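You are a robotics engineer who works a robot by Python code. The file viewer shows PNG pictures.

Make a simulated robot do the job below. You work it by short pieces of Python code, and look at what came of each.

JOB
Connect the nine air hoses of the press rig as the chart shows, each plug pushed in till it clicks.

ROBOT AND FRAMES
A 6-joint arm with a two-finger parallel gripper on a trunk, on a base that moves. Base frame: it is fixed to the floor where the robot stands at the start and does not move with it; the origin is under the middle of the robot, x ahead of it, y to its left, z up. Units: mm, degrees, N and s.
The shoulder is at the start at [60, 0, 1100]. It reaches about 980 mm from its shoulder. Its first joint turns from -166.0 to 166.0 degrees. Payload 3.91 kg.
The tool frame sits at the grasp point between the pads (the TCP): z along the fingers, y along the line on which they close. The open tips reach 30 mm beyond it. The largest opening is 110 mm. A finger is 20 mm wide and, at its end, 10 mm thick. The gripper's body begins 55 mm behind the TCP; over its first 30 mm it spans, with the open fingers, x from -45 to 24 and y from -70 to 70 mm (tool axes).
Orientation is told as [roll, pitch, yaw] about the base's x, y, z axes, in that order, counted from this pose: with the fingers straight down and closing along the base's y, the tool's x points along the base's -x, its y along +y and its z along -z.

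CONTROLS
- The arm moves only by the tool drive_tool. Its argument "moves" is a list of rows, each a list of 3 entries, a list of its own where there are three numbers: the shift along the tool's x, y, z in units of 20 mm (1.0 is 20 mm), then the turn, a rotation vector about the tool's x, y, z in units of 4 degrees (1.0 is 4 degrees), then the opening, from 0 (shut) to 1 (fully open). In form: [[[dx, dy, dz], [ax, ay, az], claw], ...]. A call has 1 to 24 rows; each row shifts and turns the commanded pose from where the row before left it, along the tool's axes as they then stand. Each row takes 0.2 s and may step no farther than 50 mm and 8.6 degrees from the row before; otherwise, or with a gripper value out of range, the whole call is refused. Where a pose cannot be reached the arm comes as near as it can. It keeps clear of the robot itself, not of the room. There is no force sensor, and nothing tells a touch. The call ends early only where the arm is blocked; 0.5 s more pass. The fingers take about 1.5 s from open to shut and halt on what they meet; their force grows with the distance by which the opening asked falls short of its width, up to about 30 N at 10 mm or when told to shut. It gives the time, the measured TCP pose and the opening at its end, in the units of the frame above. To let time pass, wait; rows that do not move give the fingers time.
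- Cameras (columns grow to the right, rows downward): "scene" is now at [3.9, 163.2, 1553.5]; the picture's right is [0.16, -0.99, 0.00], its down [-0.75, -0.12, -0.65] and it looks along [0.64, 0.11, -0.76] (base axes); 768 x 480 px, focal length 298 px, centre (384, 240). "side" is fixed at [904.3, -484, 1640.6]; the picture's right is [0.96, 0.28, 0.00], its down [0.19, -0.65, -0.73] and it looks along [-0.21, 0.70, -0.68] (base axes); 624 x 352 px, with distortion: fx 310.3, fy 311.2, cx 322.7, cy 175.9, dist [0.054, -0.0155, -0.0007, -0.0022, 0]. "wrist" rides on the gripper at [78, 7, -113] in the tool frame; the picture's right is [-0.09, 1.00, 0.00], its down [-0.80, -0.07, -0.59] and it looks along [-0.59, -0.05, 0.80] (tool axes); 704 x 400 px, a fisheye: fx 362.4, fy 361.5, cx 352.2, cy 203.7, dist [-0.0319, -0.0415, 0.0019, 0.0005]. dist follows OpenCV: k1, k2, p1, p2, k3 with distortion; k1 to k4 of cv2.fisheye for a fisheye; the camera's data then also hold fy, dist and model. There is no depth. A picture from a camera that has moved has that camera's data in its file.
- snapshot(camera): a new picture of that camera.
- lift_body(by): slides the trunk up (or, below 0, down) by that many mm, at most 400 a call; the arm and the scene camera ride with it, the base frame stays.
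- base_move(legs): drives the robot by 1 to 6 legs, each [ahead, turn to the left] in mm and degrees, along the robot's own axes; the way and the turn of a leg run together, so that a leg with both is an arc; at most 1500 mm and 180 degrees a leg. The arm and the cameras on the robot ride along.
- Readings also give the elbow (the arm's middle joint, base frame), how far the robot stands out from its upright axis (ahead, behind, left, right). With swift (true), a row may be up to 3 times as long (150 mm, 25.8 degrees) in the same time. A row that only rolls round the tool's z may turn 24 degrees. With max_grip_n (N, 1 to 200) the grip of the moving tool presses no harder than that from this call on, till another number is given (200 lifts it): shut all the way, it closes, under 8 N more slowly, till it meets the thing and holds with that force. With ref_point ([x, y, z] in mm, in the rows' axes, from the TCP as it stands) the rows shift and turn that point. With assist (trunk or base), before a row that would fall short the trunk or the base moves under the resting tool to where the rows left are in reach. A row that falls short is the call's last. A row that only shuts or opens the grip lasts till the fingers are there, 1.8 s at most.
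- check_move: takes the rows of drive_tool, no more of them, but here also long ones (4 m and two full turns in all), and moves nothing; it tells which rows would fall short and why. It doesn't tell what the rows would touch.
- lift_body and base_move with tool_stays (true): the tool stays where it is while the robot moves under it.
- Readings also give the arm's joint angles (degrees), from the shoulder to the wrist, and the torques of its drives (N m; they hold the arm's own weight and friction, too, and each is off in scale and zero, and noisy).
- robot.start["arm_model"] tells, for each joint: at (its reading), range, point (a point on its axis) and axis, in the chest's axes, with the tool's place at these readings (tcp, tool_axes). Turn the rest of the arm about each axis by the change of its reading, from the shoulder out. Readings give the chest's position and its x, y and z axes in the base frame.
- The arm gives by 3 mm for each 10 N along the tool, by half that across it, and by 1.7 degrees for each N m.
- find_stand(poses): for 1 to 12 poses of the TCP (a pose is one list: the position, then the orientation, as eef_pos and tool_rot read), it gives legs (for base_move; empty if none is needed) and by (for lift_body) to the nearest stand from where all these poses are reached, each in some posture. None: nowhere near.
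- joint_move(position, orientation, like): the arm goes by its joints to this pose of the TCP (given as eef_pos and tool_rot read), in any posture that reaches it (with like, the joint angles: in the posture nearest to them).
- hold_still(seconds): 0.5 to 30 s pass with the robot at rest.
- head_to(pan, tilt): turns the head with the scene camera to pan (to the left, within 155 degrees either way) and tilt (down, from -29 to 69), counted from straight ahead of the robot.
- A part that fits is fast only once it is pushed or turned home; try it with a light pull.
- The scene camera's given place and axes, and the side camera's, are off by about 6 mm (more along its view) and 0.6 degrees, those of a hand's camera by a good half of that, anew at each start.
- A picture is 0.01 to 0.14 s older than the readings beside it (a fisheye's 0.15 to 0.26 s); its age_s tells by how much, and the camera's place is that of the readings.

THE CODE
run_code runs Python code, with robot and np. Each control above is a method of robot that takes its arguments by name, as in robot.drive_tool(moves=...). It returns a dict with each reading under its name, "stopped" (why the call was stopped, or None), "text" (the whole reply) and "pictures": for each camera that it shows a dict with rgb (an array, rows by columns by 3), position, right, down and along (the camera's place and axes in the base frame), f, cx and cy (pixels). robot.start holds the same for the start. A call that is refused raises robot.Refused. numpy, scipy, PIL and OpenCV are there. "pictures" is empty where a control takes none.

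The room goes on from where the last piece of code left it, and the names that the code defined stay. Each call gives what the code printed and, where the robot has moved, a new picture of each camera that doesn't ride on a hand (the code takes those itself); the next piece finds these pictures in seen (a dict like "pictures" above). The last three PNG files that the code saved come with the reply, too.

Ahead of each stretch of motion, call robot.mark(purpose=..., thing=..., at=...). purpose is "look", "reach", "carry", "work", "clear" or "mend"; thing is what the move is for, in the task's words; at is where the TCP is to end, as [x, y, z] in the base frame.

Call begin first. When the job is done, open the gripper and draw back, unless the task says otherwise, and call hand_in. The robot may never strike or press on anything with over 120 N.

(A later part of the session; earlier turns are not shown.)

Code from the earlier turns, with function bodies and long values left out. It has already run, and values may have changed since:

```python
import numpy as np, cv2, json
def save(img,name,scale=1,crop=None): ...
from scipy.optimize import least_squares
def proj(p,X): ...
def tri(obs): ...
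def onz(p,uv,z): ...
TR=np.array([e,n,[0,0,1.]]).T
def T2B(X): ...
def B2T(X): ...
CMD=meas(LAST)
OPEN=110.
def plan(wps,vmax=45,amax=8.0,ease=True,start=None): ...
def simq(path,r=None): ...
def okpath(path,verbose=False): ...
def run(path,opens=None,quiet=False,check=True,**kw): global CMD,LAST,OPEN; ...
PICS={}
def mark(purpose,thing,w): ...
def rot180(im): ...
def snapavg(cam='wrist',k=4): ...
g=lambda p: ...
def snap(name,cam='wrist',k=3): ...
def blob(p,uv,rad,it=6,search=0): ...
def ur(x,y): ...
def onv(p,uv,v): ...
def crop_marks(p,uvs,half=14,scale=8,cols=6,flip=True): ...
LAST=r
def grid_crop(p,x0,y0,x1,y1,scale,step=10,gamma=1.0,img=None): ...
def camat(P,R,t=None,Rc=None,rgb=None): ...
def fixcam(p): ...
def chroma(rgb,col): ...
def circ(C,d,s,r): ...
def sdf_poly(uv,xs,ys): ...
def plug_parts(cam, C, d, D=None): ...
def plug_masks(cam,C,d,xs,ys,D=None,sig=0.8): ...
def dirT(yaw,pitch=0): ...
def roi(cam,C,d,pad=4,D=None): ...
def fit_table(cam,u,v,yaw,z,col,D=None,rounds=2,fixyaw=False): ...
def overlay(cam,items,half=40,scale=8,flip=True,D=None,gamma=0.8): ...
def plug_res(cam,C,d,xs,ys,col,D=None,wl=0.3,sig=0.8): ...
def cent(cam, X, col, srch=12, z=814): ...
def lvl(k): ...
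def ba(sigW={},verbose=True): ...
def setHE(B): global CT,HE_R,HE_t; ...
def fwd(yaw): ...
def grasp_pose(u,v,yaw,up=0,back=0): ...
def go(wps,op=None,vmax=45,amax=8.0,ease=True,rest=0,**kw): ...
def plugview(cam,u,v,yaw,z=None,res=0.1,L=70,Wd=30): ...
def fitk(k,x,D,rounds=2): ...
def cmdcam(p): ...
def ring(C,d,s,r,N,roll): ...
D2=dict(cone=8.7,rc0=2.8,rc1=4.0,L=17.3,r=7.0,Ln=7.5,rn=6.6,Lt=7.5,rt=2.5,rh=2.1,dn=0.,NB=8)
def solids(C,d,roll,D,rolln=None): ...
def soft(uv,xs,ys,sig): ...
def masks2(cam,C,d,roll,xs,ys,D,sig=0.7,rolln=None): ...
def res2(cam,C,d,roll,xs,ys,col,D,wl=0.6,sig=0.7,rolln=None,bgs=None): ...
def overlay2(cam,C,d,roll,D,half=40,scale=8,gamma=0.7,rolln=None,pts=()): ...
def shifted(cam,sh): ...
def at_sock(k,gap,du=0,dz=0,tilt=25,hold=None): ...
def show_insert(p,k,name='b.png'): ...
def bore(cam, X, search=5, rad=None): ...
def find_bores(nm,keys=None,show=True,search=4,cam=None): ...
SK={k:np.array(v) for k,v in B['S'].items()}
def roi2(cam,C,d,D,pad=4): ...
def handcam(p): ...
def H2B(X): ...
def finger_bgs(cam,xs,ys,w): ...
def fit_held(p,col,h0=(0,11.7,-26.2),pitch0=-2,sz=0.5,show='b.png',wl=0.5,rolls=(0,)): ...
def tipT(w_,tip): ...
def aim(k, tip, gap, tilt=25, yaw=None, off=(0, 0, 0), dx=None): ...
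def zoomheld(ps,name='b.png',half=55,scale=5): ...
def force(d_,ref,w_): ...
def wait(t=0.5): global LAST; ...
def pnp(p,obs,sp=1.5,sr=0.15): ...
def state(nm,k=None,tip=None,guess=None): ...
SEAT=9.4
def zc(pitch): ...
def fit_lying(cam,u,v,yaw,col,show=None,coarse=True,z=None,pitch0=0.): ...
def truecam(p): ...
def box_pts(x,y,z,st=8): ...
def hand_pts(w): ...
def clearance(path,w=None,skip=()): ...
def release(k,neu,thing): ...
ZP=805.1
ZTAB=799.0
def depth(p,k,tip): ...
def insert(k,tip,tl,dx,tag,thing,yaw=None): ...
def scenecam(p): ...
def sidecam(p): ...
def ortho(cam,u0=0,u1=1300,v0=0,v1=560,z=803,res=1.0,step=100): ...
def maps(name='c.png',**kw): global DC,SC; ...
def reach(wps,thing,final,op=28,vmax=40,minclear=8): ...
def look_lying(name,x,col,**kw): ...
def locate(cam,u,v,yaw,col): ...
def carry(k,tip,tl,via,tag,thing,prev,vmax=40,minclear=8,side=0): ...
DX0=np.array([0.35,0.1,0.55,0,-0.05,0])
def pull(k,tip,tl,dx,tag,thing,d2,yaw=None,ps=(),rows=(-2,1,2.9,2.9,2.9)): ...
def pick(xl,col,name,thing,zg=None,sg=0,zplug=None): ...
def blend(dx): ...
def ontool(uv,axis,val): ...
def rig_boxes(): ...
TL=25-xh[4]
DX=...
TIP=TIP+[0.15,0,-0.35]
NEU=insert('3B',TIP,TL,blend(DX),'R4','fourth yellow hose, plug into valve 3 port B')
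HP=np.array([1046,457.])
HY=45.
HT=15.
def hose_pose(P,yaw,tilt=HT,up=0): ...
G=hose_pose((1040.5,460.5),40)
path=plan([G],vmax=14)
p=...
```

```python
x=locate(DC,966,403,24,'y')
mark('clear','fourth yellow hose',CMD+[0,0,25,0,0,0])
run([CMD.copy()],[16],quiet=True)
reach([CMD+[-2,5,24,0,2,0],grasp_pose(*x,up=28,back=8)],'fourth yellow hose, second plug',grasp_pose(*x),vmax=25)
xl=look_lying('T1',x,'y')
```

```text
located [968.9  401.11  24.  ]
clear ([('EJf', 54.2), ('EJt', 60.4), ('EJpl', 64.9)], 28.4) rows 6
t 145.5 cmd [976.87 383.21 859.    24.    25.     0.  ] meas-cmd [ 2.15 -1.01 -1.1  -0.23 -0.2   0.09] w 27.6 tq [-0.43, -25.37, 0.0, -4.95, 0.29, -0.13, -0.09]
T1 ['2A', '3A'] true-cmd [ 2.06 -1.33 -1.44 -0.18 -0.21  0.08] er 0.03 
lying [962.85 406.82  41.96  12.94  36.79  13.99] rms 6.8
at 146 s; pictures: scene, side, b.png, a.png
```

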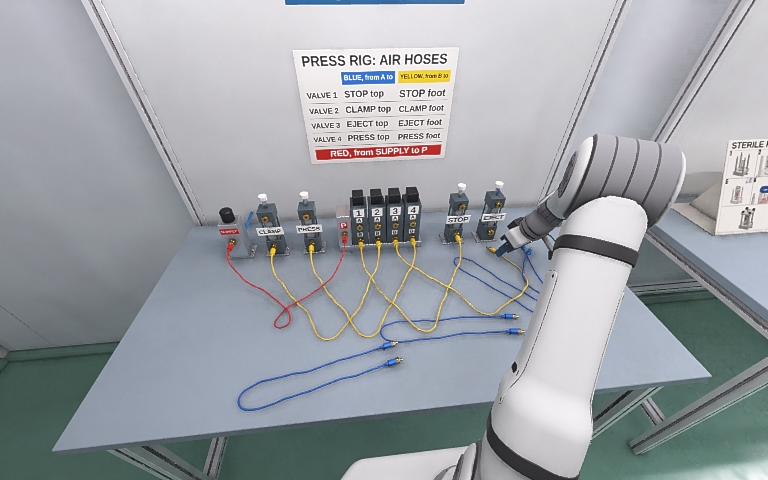

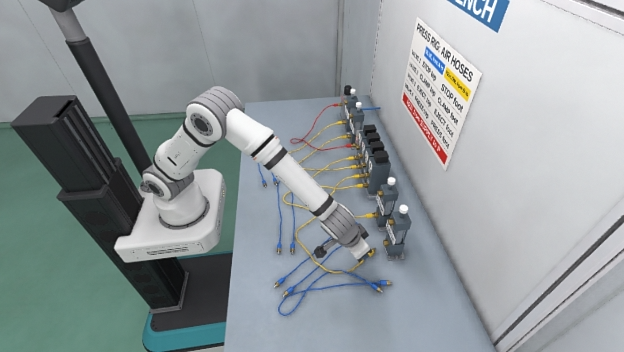

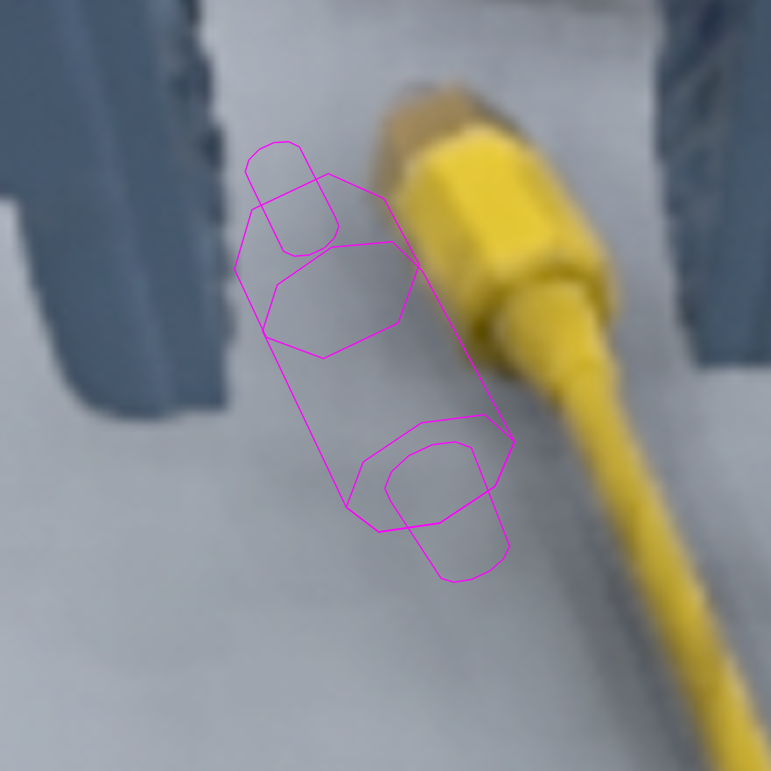

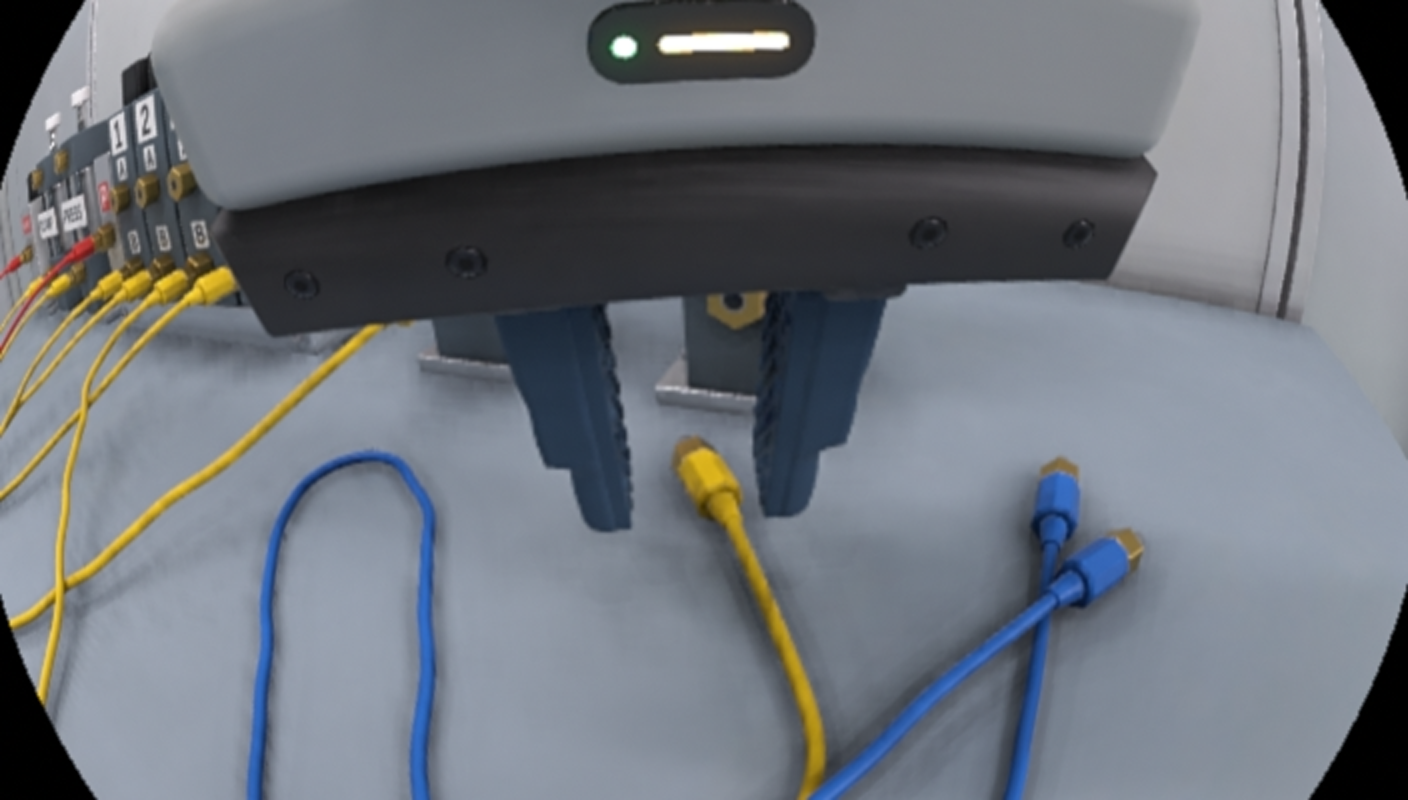

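```python
def seed(cam,c,t):
    a_=B2T(onz(cam,ur(*c),ZP+1));b_=B2T(onz(cam,ur(*t),ZP+1));return np.array([a_[0],a_[1],np.degrees(np.arctan2(-(b_-a_)[0],(b_-a_)[1]))])
cam=truecam(PICS['T1']);x=seed(cam,(709,481),(686,442));print(x)
xl=fit_lying(cam,*x,'y',show='b.png',coarse=False,pitch0=-2)
SC=scenecam(snap('Sx','scene'));DC=sidecam(snap('Dx','side'))
C=T2B([xl[0],xl[1],zc(xl[3])])
save(np.hstack([overlay2(c_,C,dirT(xl[2],xl[3]),0,D2,14,20) for c_ in (SC,DC)]),'a.png')
print(clearance([grasp_pose(*xl[:3])],28))
```

```text
[965.16 427.32  37.31]
lying [965.58 427.03  38.1    0.    13.47  13.05] rms 13.4
([('EJpl', 21.5), ('EJf', 26.4), ('EJ', 27.5)], 0.6)
at 146 s; pictures: b.png, a.png
```

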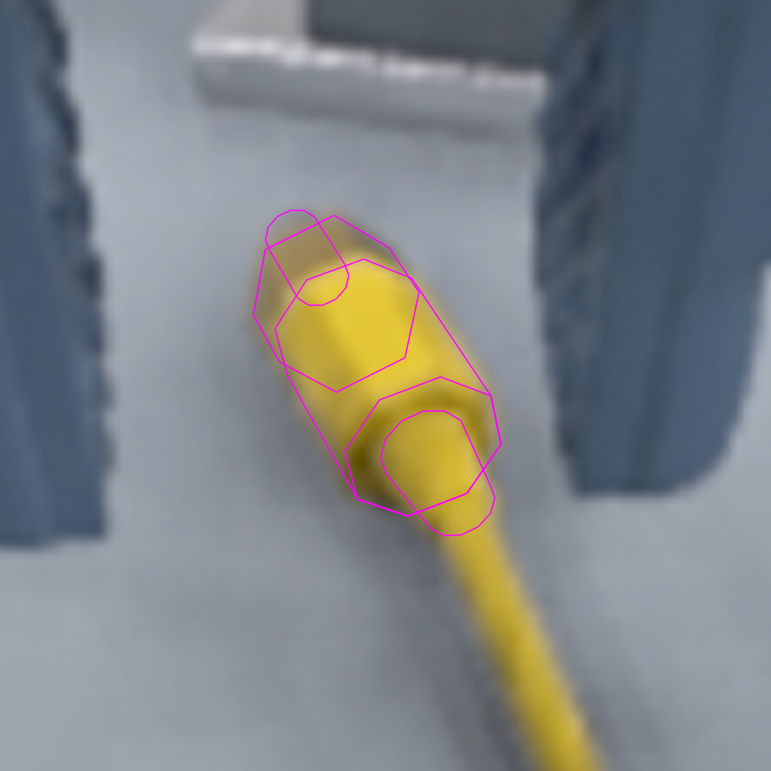

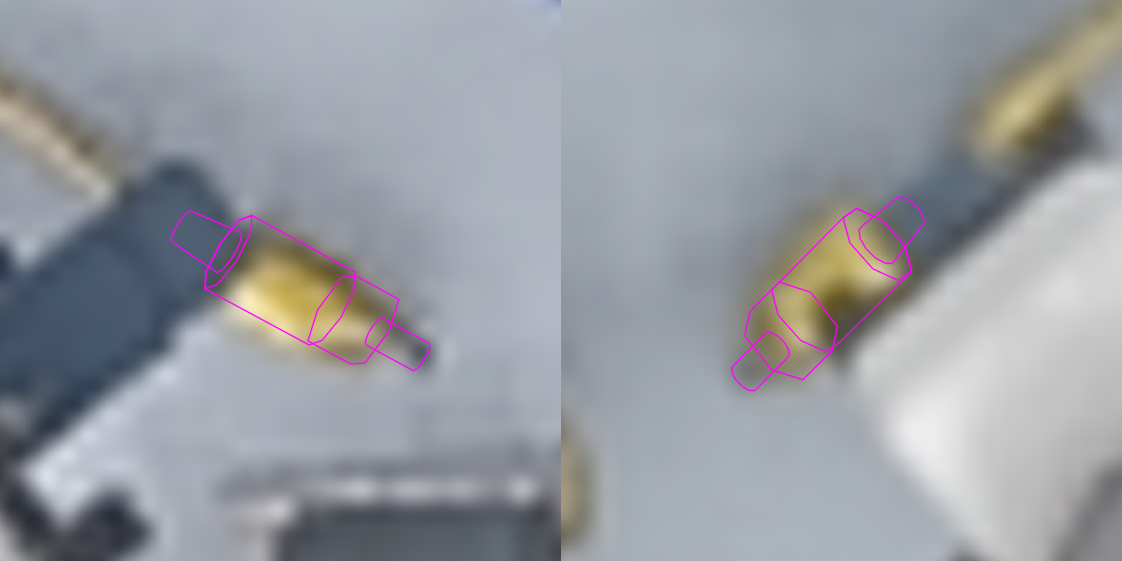

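```python
def pick(xl,col,name,thing,zg=None,sg=0,zplug=None,via=False,op=None):
    G=grasp_pose(*xl[:3],back=sg)-DX0*[1,1,0,0,0,0]
    if zg is not None: G[2]=zg
    print('clear',clearance([G]))
    mark('reach',thing,G)
    path=plan(([G+np.r_[-3*fwd(G[3])[:2],14,0,0,0]] if via else [])+[G],vmax=14);run(path+[G,G],[op or OPEN]*len(path)+[0,0])
    p,d_=state(name);zt=0.5*(G[2]+0.6)+0.5*p['true'][2];cz=(zplug or zc(xl[3]))-zt
    x,tip=fit_held(p,col,h0=(0.2,12.5+sg,cz),pitch0=xl[3]-0.3,sz=0.15,rolls=(0,25),show='b.png')
    o=TR.T@handcam(p)['position'];rayd=(x[:3]-o)/(x[1]-o[1])
    cz2=(zplug or zc(0.5*(xl[3]+x[4])))-zt;s1=(cz2-x[2])/rayd[2]
    s2=(np.array(xl[:2])-0.5*(p['true'][:2]+G[:2]+DX0[:2]))@fwd(G[3])[:2]-x[1]
    sft=0.65*s1+0.35*s2;tip=tip+sft*rayd+[0,0,-0.2];tip[0]=0.75
    print('range shifts %.1f %.1f'%(s1,s2),'tip',tip)
    return x,tip
def carry(k,tip,tl,via,tag,thing,prev,vmax=40,minclear=8,side=0,g0=28,up0=9):
    wps=list(via)+[aim(k,tip,g0,tl,off=(side,0,up0),dx=DX0),aim(k,tip,7,tl,dx=DX0)]
    pth=plan(wps,vmax);c=clearance(pth[1:]);print('clear',c,'seated',clearance([aim(k,tip,-SEAT,tl)]),'rows',len(pth))
    if c[0][0][1]<minclear: raise RuntimeError('too close')
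    mark('carry',thing,aim(k,tip,0,tl))
    go(wps,vmax=vmax,rest=2)
    p,d_=state(tag,k,tip);save(rot180(p['rgb']),'a.png',2);zoomheld([PICS[prev],p],'c.png',scale=6)
    b_=bore(truecam(p),SK[k]);print('bore seen-expected',None if b_ is None else b_[0]-proj(truecam(p),T2B(SK[k])))
    return d_
xh,TIP=pick(xl,'y','T2','fourth yellow hose, second plug',via=True);TL=25-xh[4]
if LAST['gripper_width']>11 and abs(xh[4])<9:
    DX=carry('EJf',TIP,TL,[CMD+[-1,-7,22,-12,0,0]],'T3','fourth yellow hose, plug to EJECT foot','T2',side=0,vmax=20,g0=13,up0=-2)
```

```text
clear ([('EJpl', 21.6), ('EJf', 26.3), ('EJ', 27.6)], 0.6)
t 148.1 cmd [972.39 417.8  831.    38.1   25.     0.  ] meas-cmd [ 0.59 -0.85  0.4  -0.08  0.2   0.  ] w 12.1 tq [-0.46, -24.61, 0.06, -4.39, 0.1, -0.44, -0.07]
T2 [] true-cmd [ 0.59 -0.85  0.4  -0.08  0.2   0.  ] er 9.00 
held: C [  0.48  12.66 -26.47] yaw,pitch [-0.57 -0.53] roll [18.08 12.  ] tip [  0.74  38.16 -26.7 ] rms 10.2
range shifts -0.2 -0.6 tip [  0.75  37.83 -26.66]
clear ([('EJf', 23.2), ('EJt', 29.6), ('EJ', 37.2)], 21.6) seated ([('EJf', 6.7), ('EJt', 13.0), ('EJ', 20.7)], 42.3) rows 7
t 150.0 cmd [960.85 418.17 872.11   0.3   25.58   0.  ] meas-cmd [ 1.86  0.34 -0.81  0.13  0.12  0.  ] w 12.1 tq [-0.62, -25.05, 0.03, -5.28, 0.18, -0.33, -0.09]
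T3 ['4A'] true-cmd [ 1.57  0.07 -0.12  0.16  0.14  0.06] er 0.01 socket-tip [-1.12  6.94  0.54]
bore seen-expected [-1.3   1.07]
at 150 s; pictures: scene, side, b.png, a.png, c.png
```

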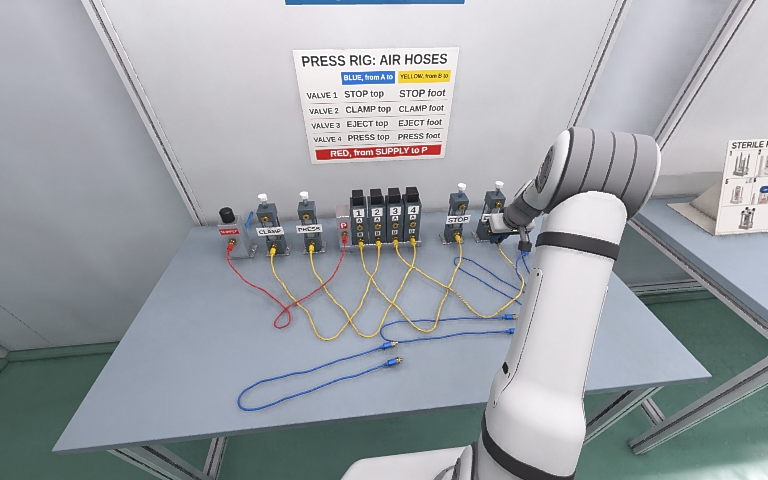

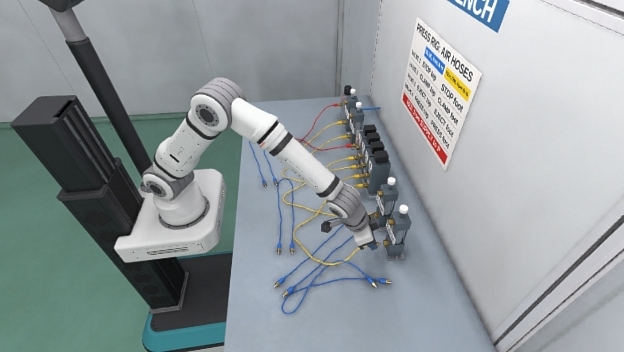

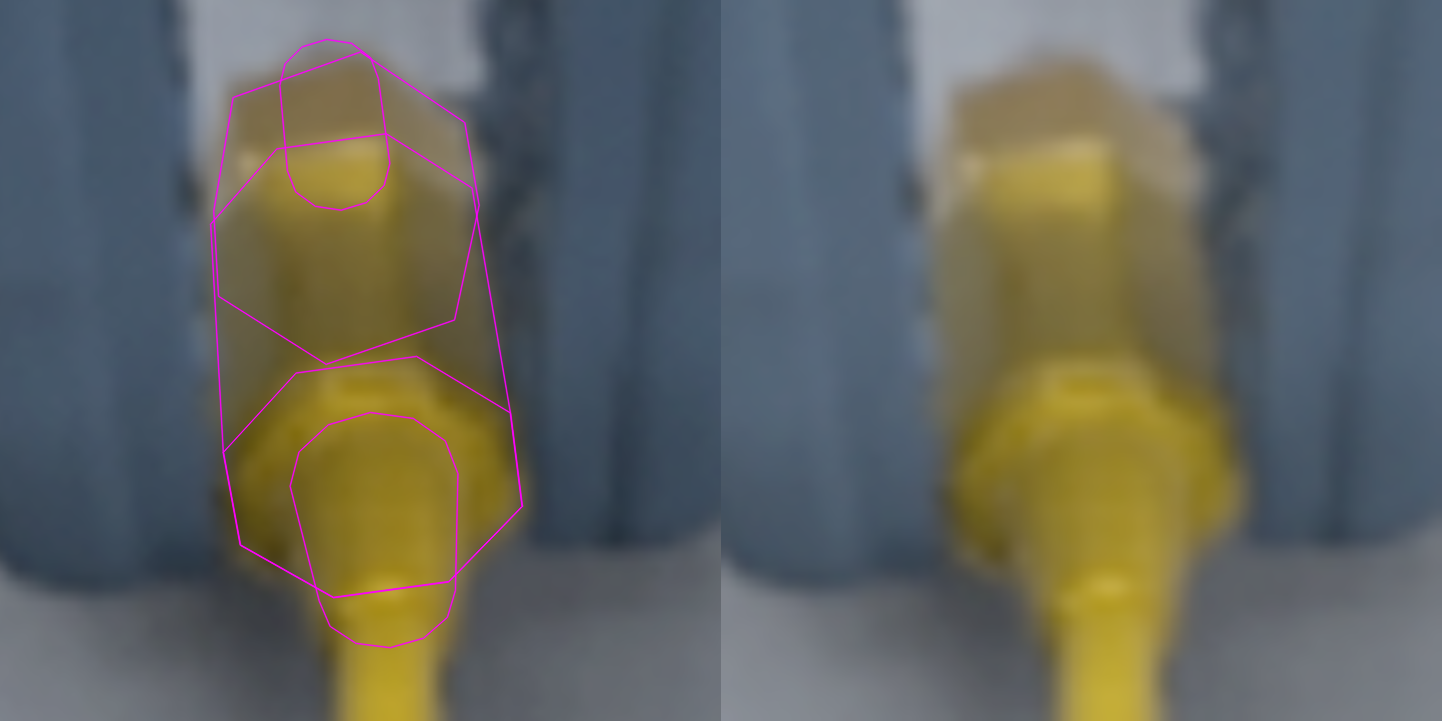

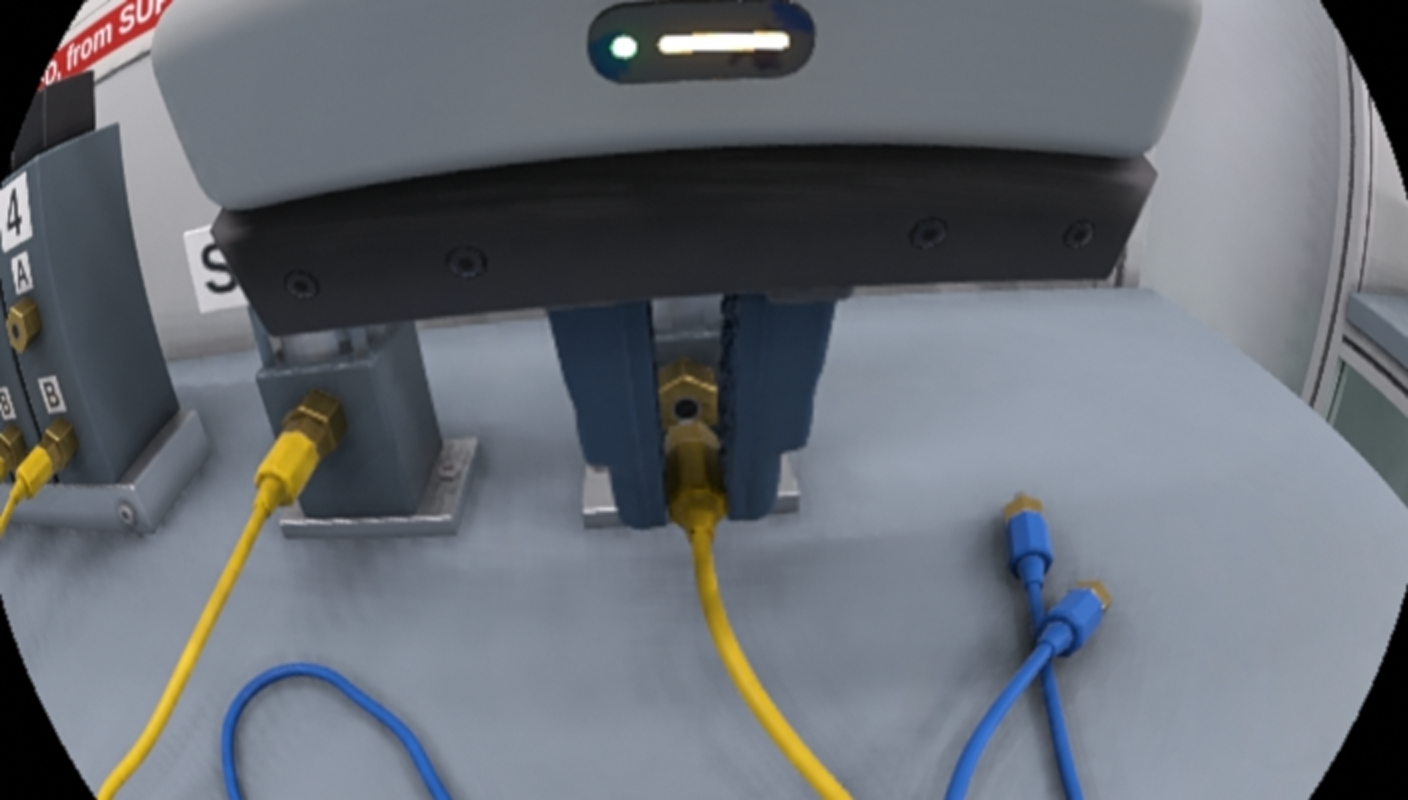

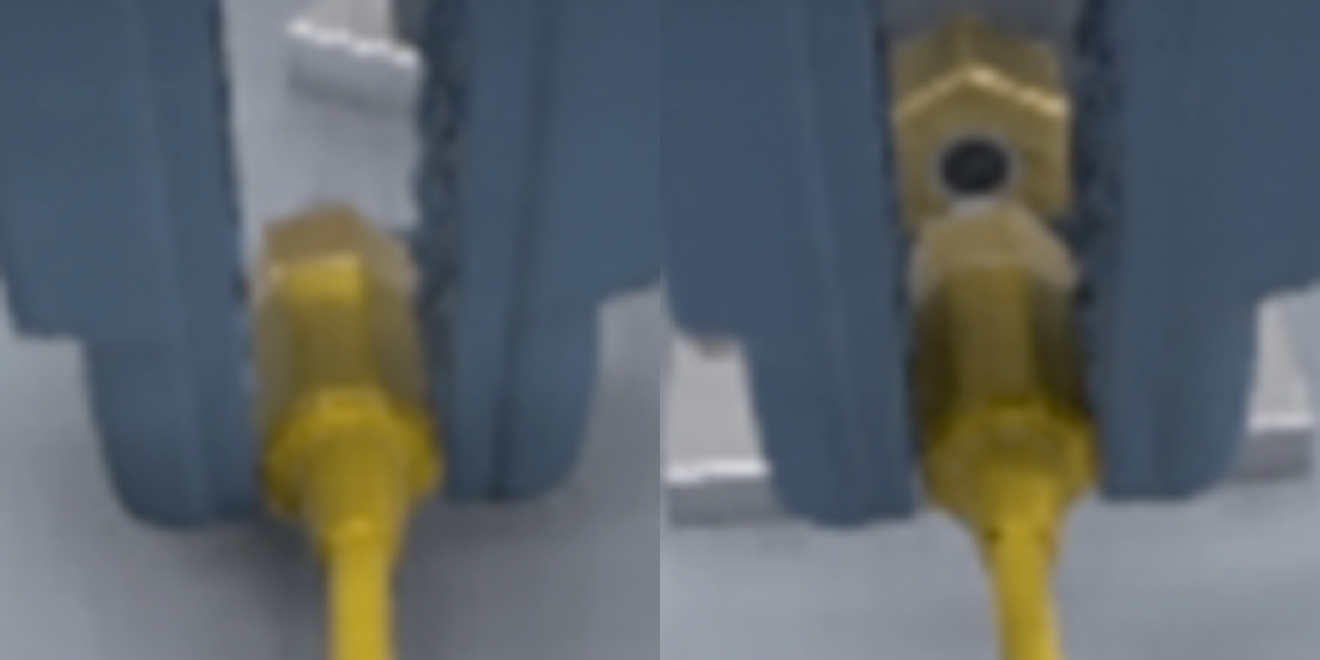

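```python
NEU=insert('EJf',TIP,TL,blend(DX+[-0.6,0,-0.5,0,0,0]),'T4','fourth yellow hose, plug into EJECT foot');print(NEU)
maps(u0=250,u1=1300,v0=0,v1=560,res=0.8)
```

```text
T4a [] true-cmd [ 0.71 -2.86  1.24  0.29 -0.23  0.28] er 9.00 socket-tip [ 0.11 -4.95 -0.79]
t 152.4 cmd [960.58 442.57 872.36   0.26  25.53  -0.01] meas-cmd [ 1.67 -7.07 -0.26  0.25 -0.83  0.2 ] w 12.0 tq [-5.49, -26.66, -0.02, -10.24, 1.09, -2.37, 0.0]
T4b [] true-cmd [ 1.67 -7.07 -0.26  0.25 -0.83  0.2 ] er 9.00 socket-tip [-0.87 -9.85  1.1 ]
t 153.5 cmd [961.64 432.12 871.     0.3   25.58   0.  ] meas-cmd [-0.3   2.58  0.5   0.32  0.72  0.18] w 12.0 tq [1.83, -22.12, -0.11, -2.64, -0.32, 0.47, 0.0]
T4c [] true-cmd [-0.3   2.58  0.5   0.32  0.72  0.18] er 9.00 socket-tip [ 0.11 -9.79  0.64]
depth home 9.85, under pull 9.79
[961.63 435.02 871.     0.3   25.58   0.  ]
at 154 s; pictures: scene, side, b.png, c.png
```

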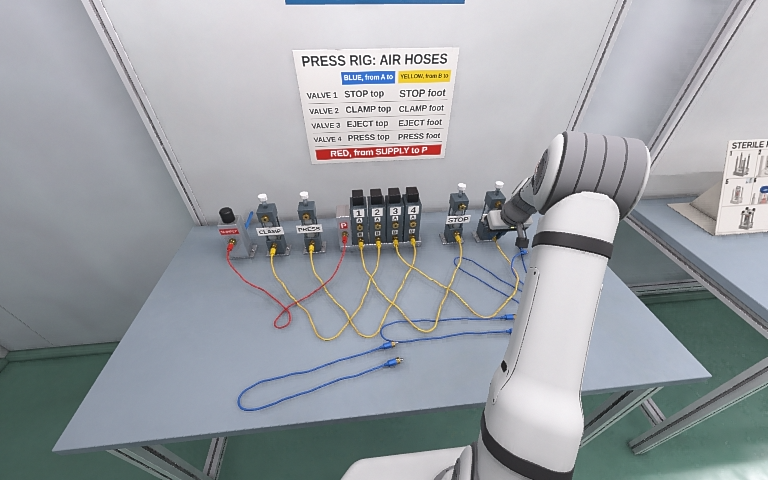

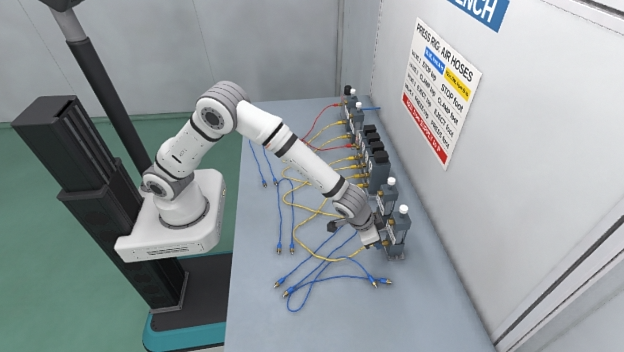

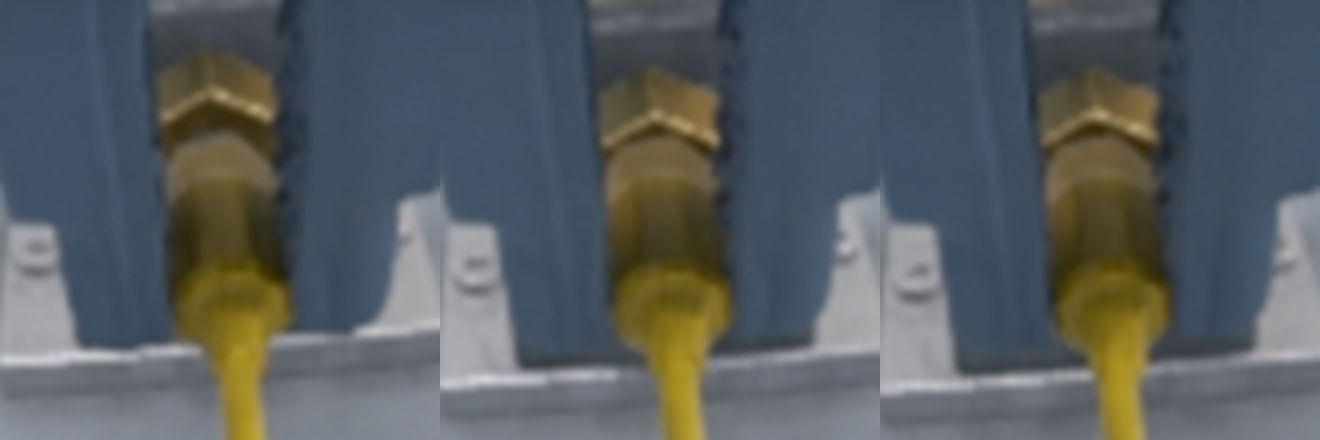

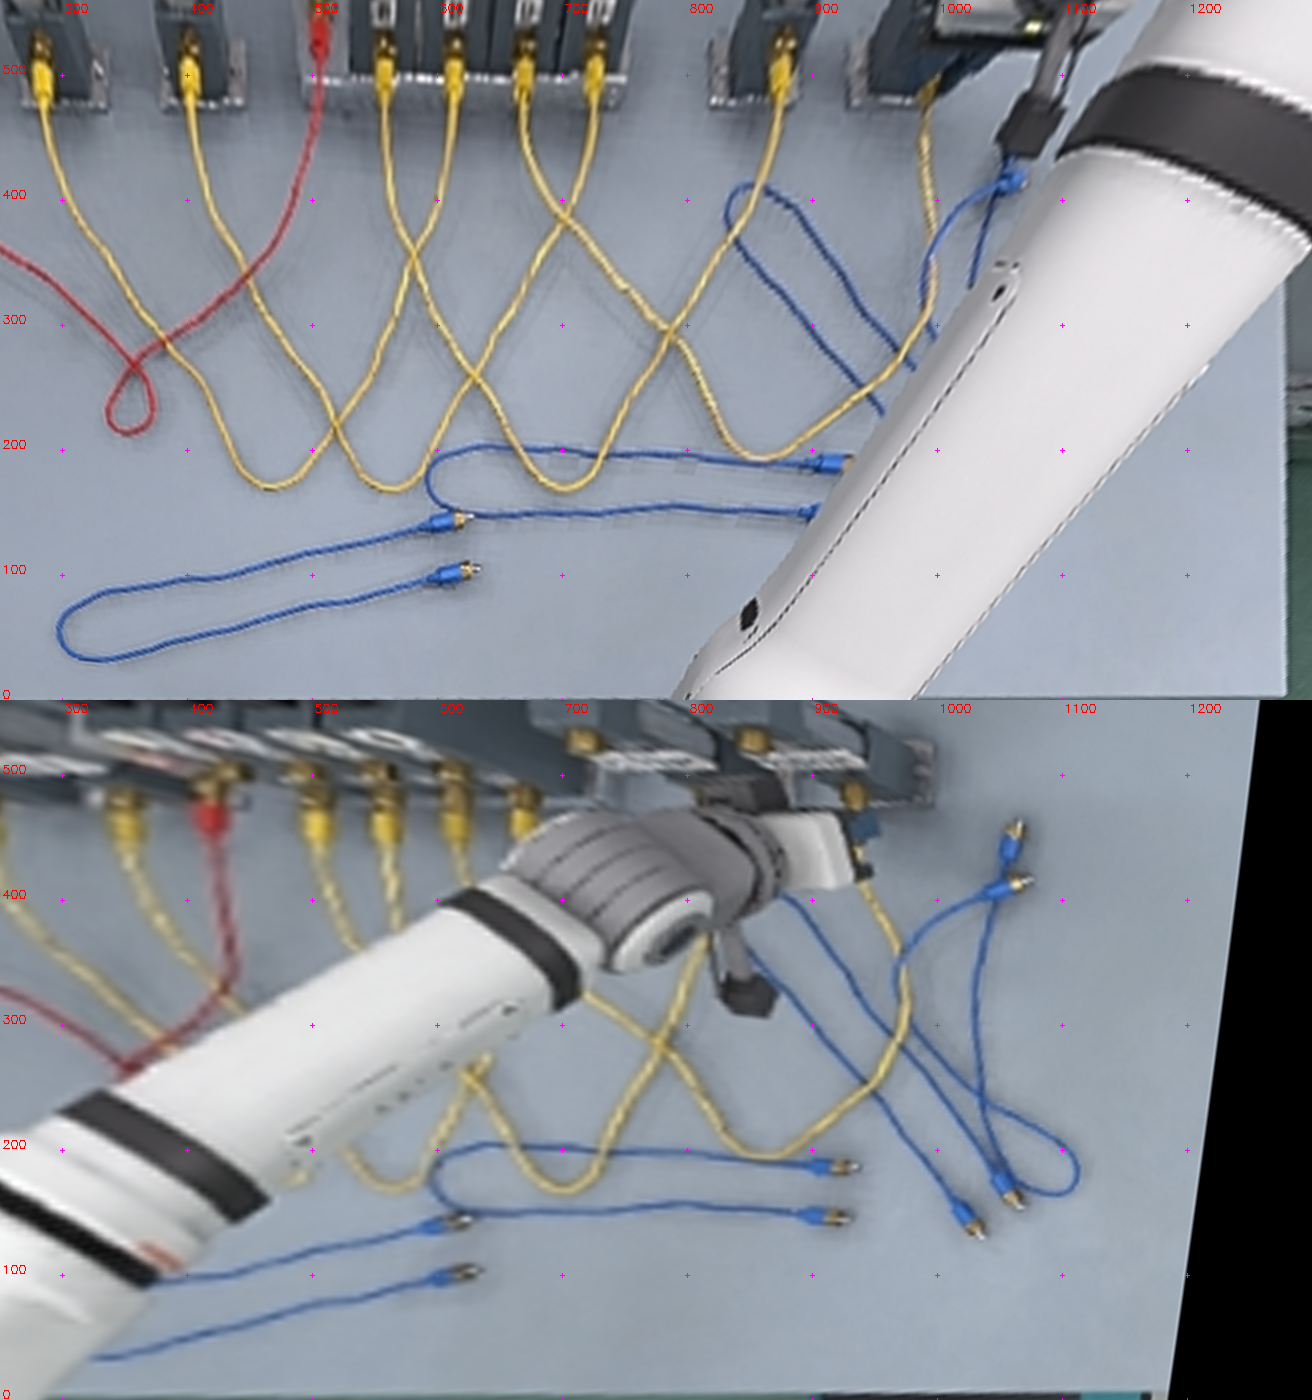

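```python
p=PICS['T4c'];cam=truecam(p);save(rot180(p['rgb']),'a.png',2)
def cen_px(cam,uv,col,rad):
    c=chroma(cam['rgb'],col);ys,xs=np.mgrid[0:c.shape[0],0:c.shape[1]];uv=np.array(uv,float)
    for i in range(6):
        m=np.hypot(xs-uv[0],ys-uv[1])<rad;pk=np.percentile(c[m],85);wt=np.clip(c-0.6*pk,0,0.25*pk)*m;uv=np.array([(wt*xs).sum(),(wt*ys).sum()])/wt.sum()
    return uv
for g_ in [(1050,410),(1058,442)]:
    print(proj(cam,T2B([*g_,806])),proj(DC,T2B([*g_,806])))
save(grid_crop(DC,360,268,402,296,24,step=5),'b.png')
```

```text
[166.75  69.29] [371.6 278.5]
[178.08 111.99] [383.14 279.79]
at 154 s; pictures: a.png, b.png
```

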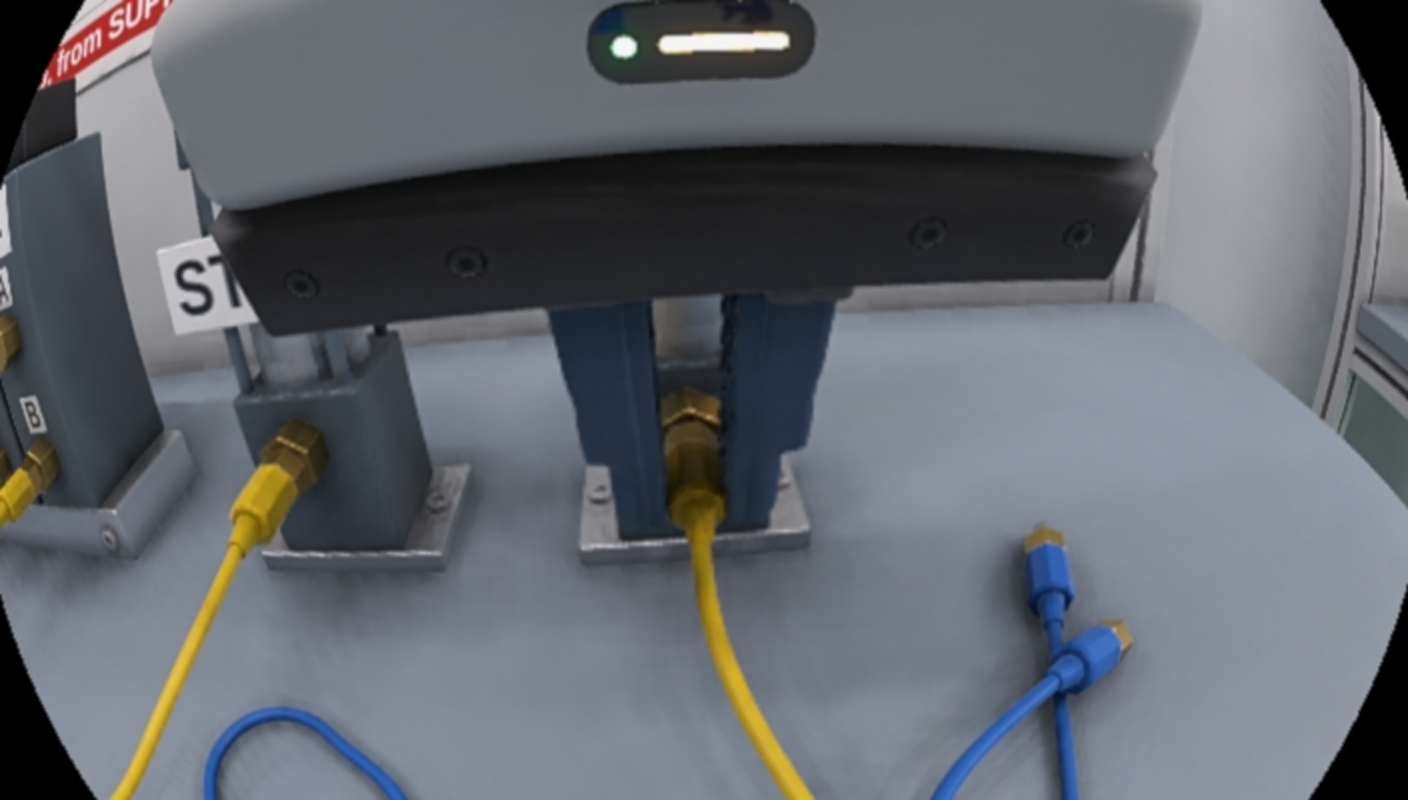

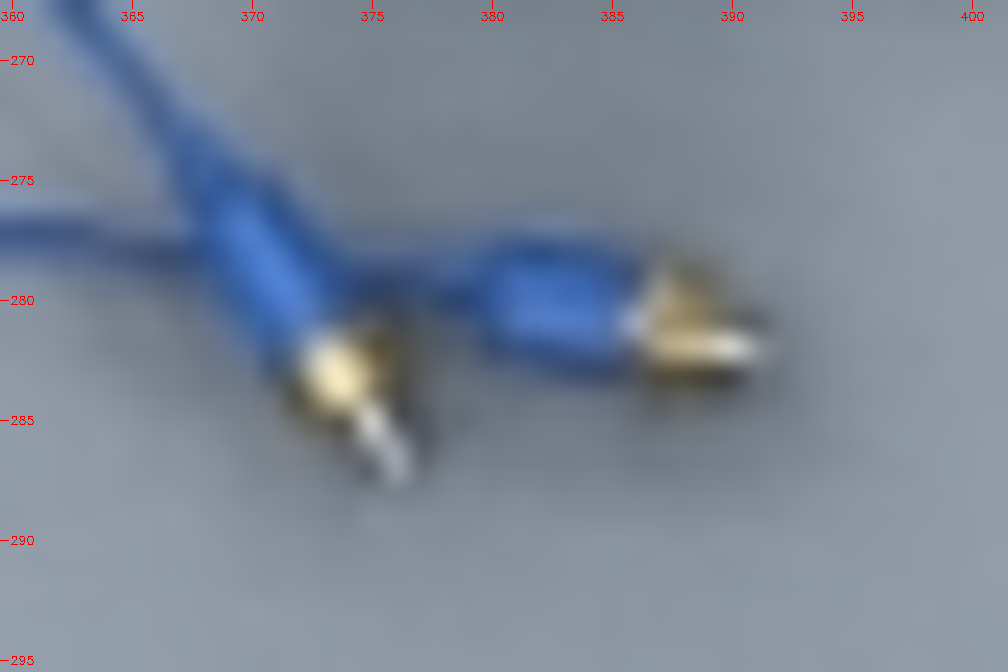

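```python
def fit_multi(cams,x0,col,show='b.png',halves=None):
    x0=np.array(x0,float);best=None
    for rl in (0,22):
        x=np.r_[x0,rl,rl,np.zeros(2*len(cams))]
        for rd in range(2):
            ro=[roi2(c_,T2B(x[:3]),dirT(*x[3:5]),D2,3) for c_ in cams]
            def f(x): return np.concatenate([res2(shifted(c_,x[7+2*i:9+2*i]),T2B(x[:3]),dirT(*x[3:5]),x[5],*ro[i],col,D2,wl=0.6,rolln=x[6]) for i,c_ in enumerate(cams)]+[x[7:]*60,(x[5:7]-rl)*0.3])
            so=least_squares(f,x,x_scale=np.r_[1,1,1,4,4,10,10,np.ones(2*len(cams))],max_nfev=15);x=so.x
        if best is None or so.cost<best.cost: best=so
    x=best.x;print('multi',x)
    if show: save(np.hstack([overlay2(shifted(c_,x[7+2*i:9+2*i]),T2B(x[:3]),dirT(*x[3:5]),x[5],D2,h_,int(240/h_),rolln=x[6]) for i,(c_,h_) in enumerate(zip(cams,halves))]),show)
    return x
cam=truecam(PICS['T4c'])
Xb,res=tri([(cam,ur(1092,654)),(DC,(370.7,278.3))]);Xt,res2_=tri([(cam,ur(1124,632)),(DC,(374.3,283.8))]);print(B2T(Xb),res,B2T(Xt),res2_)
Xa,res=tri([(cam,ur(1049,572)),(DC,(382.8,280.2))]);print(B2T(Xa),res)
xb=fit_multi([cam,DC],[*B2T(Xb),-62,-8],'b',halves=[40,15])
xa=fit_multi([cam,DC],[*B2T(Xa),-14,0],'b',show='a.png',halves=[40,15])
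```

```text
[1051.96  406.18  811.49] [array([0. , 0.1]), array([-0.,  0.])] [1067.61  413.1   807.69] [array([0.1, 0.1]), array([-0.,  0.])]
[1058.27  441.78  805.89] [array([-1.2, -1.6]), array([ 0.3, -0.3])]
multi [1054.4   410.17  804.88  -62.72  -15.76    6.83    4.58   -0.12    0.02   -0.77   -0.83]
multi [1059.56  443.9   801.97  -19.32    2.32   26.32   42.81   -0.08    0.12   -0.99   -0.56]
at 154 s; pictures: b.png, a.png
```

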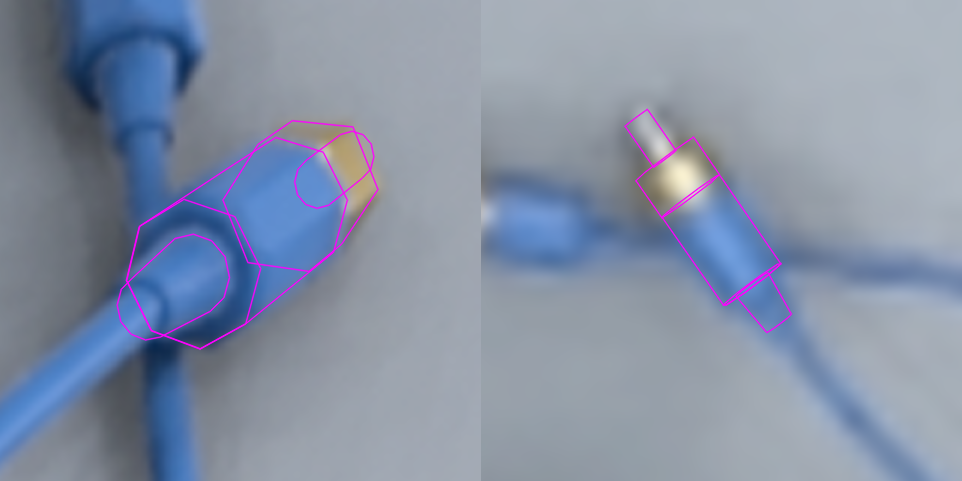

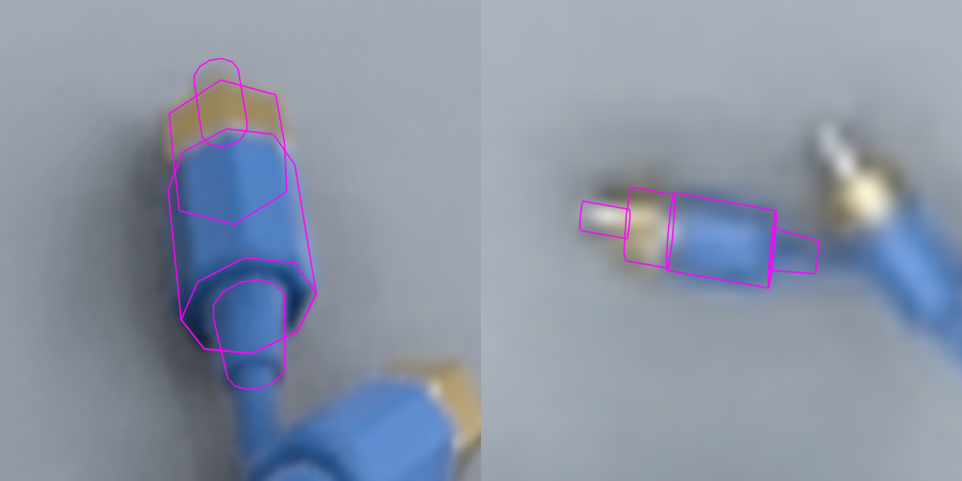

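```python
def grasp_pose3(C,yaw,pitch,up=0,back=0,deep=0):
    p_=np.radians(pitch);al=-11.6*np.cos(p_)-(26-deep)*np.sin(p_);h=-11.6*np.sin(p_)+(26-deep)*np.cos(p_)
    return np.r_[np.array(C,float)+(al-back)*fwd(yaw)+[0,0,h+up],yaw,25+pitch,0]
Cb=np.array([1053,408.3,808]);G=grasp_pose3(Cb,-62.7,-14);print(G,clearance([G],26))
release('EJf',NEU,'fourth yellow hose, plug in EJECT foot')
reach([NEU+[0,-18,30,0,0,0],[1005,385,915,-32,18],grasp_pose3(Cb,-62.7,-14,up=28,back=6)],'first blue hose, first plug',G,op=25,vmax=40)
p,d_=state('U1');save(rot180(p['rgb']),'a.png',2)
xb=fit_multi([truecam(p),truecam(PICS['T4c'])],[*Cb,-62.7,-14],'b',halves=[40,40])
```

```text
[1048.59  406.02  836.03  -62.7    11.      0.  ] ([('EJlab', 31.4), ('EJt', 32.2), ('EJ', 38.6)], 5.7)
clear ([('plugEJf', 29.3), ('EJlab', 32.4), ('EJt', 32.9)], 33.7) rows 11
t 157.2 cmd [1043.26  403.27  864.03  -62.7    11.      0.  ] meas-cmd [ 1.96 -0.79 -0.33 -0.05 -0.1   0.1 ] w 25.1 tq [-0.54, -28.32, 0.06, -5.36, -0.04, -0.21, -0.06]
U1 [] true-cmd [ 1.96 -0.79 -0.33 -0.05 -0.1   0.1 ] er 9.00 
multi [1052.92  406.78  808.98  -61.82  -18.13    1.17   -0.37   -1.68    2.26    2.56   -0.32]
at 157 s; pictures: scene, side, a.png, b.png
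```

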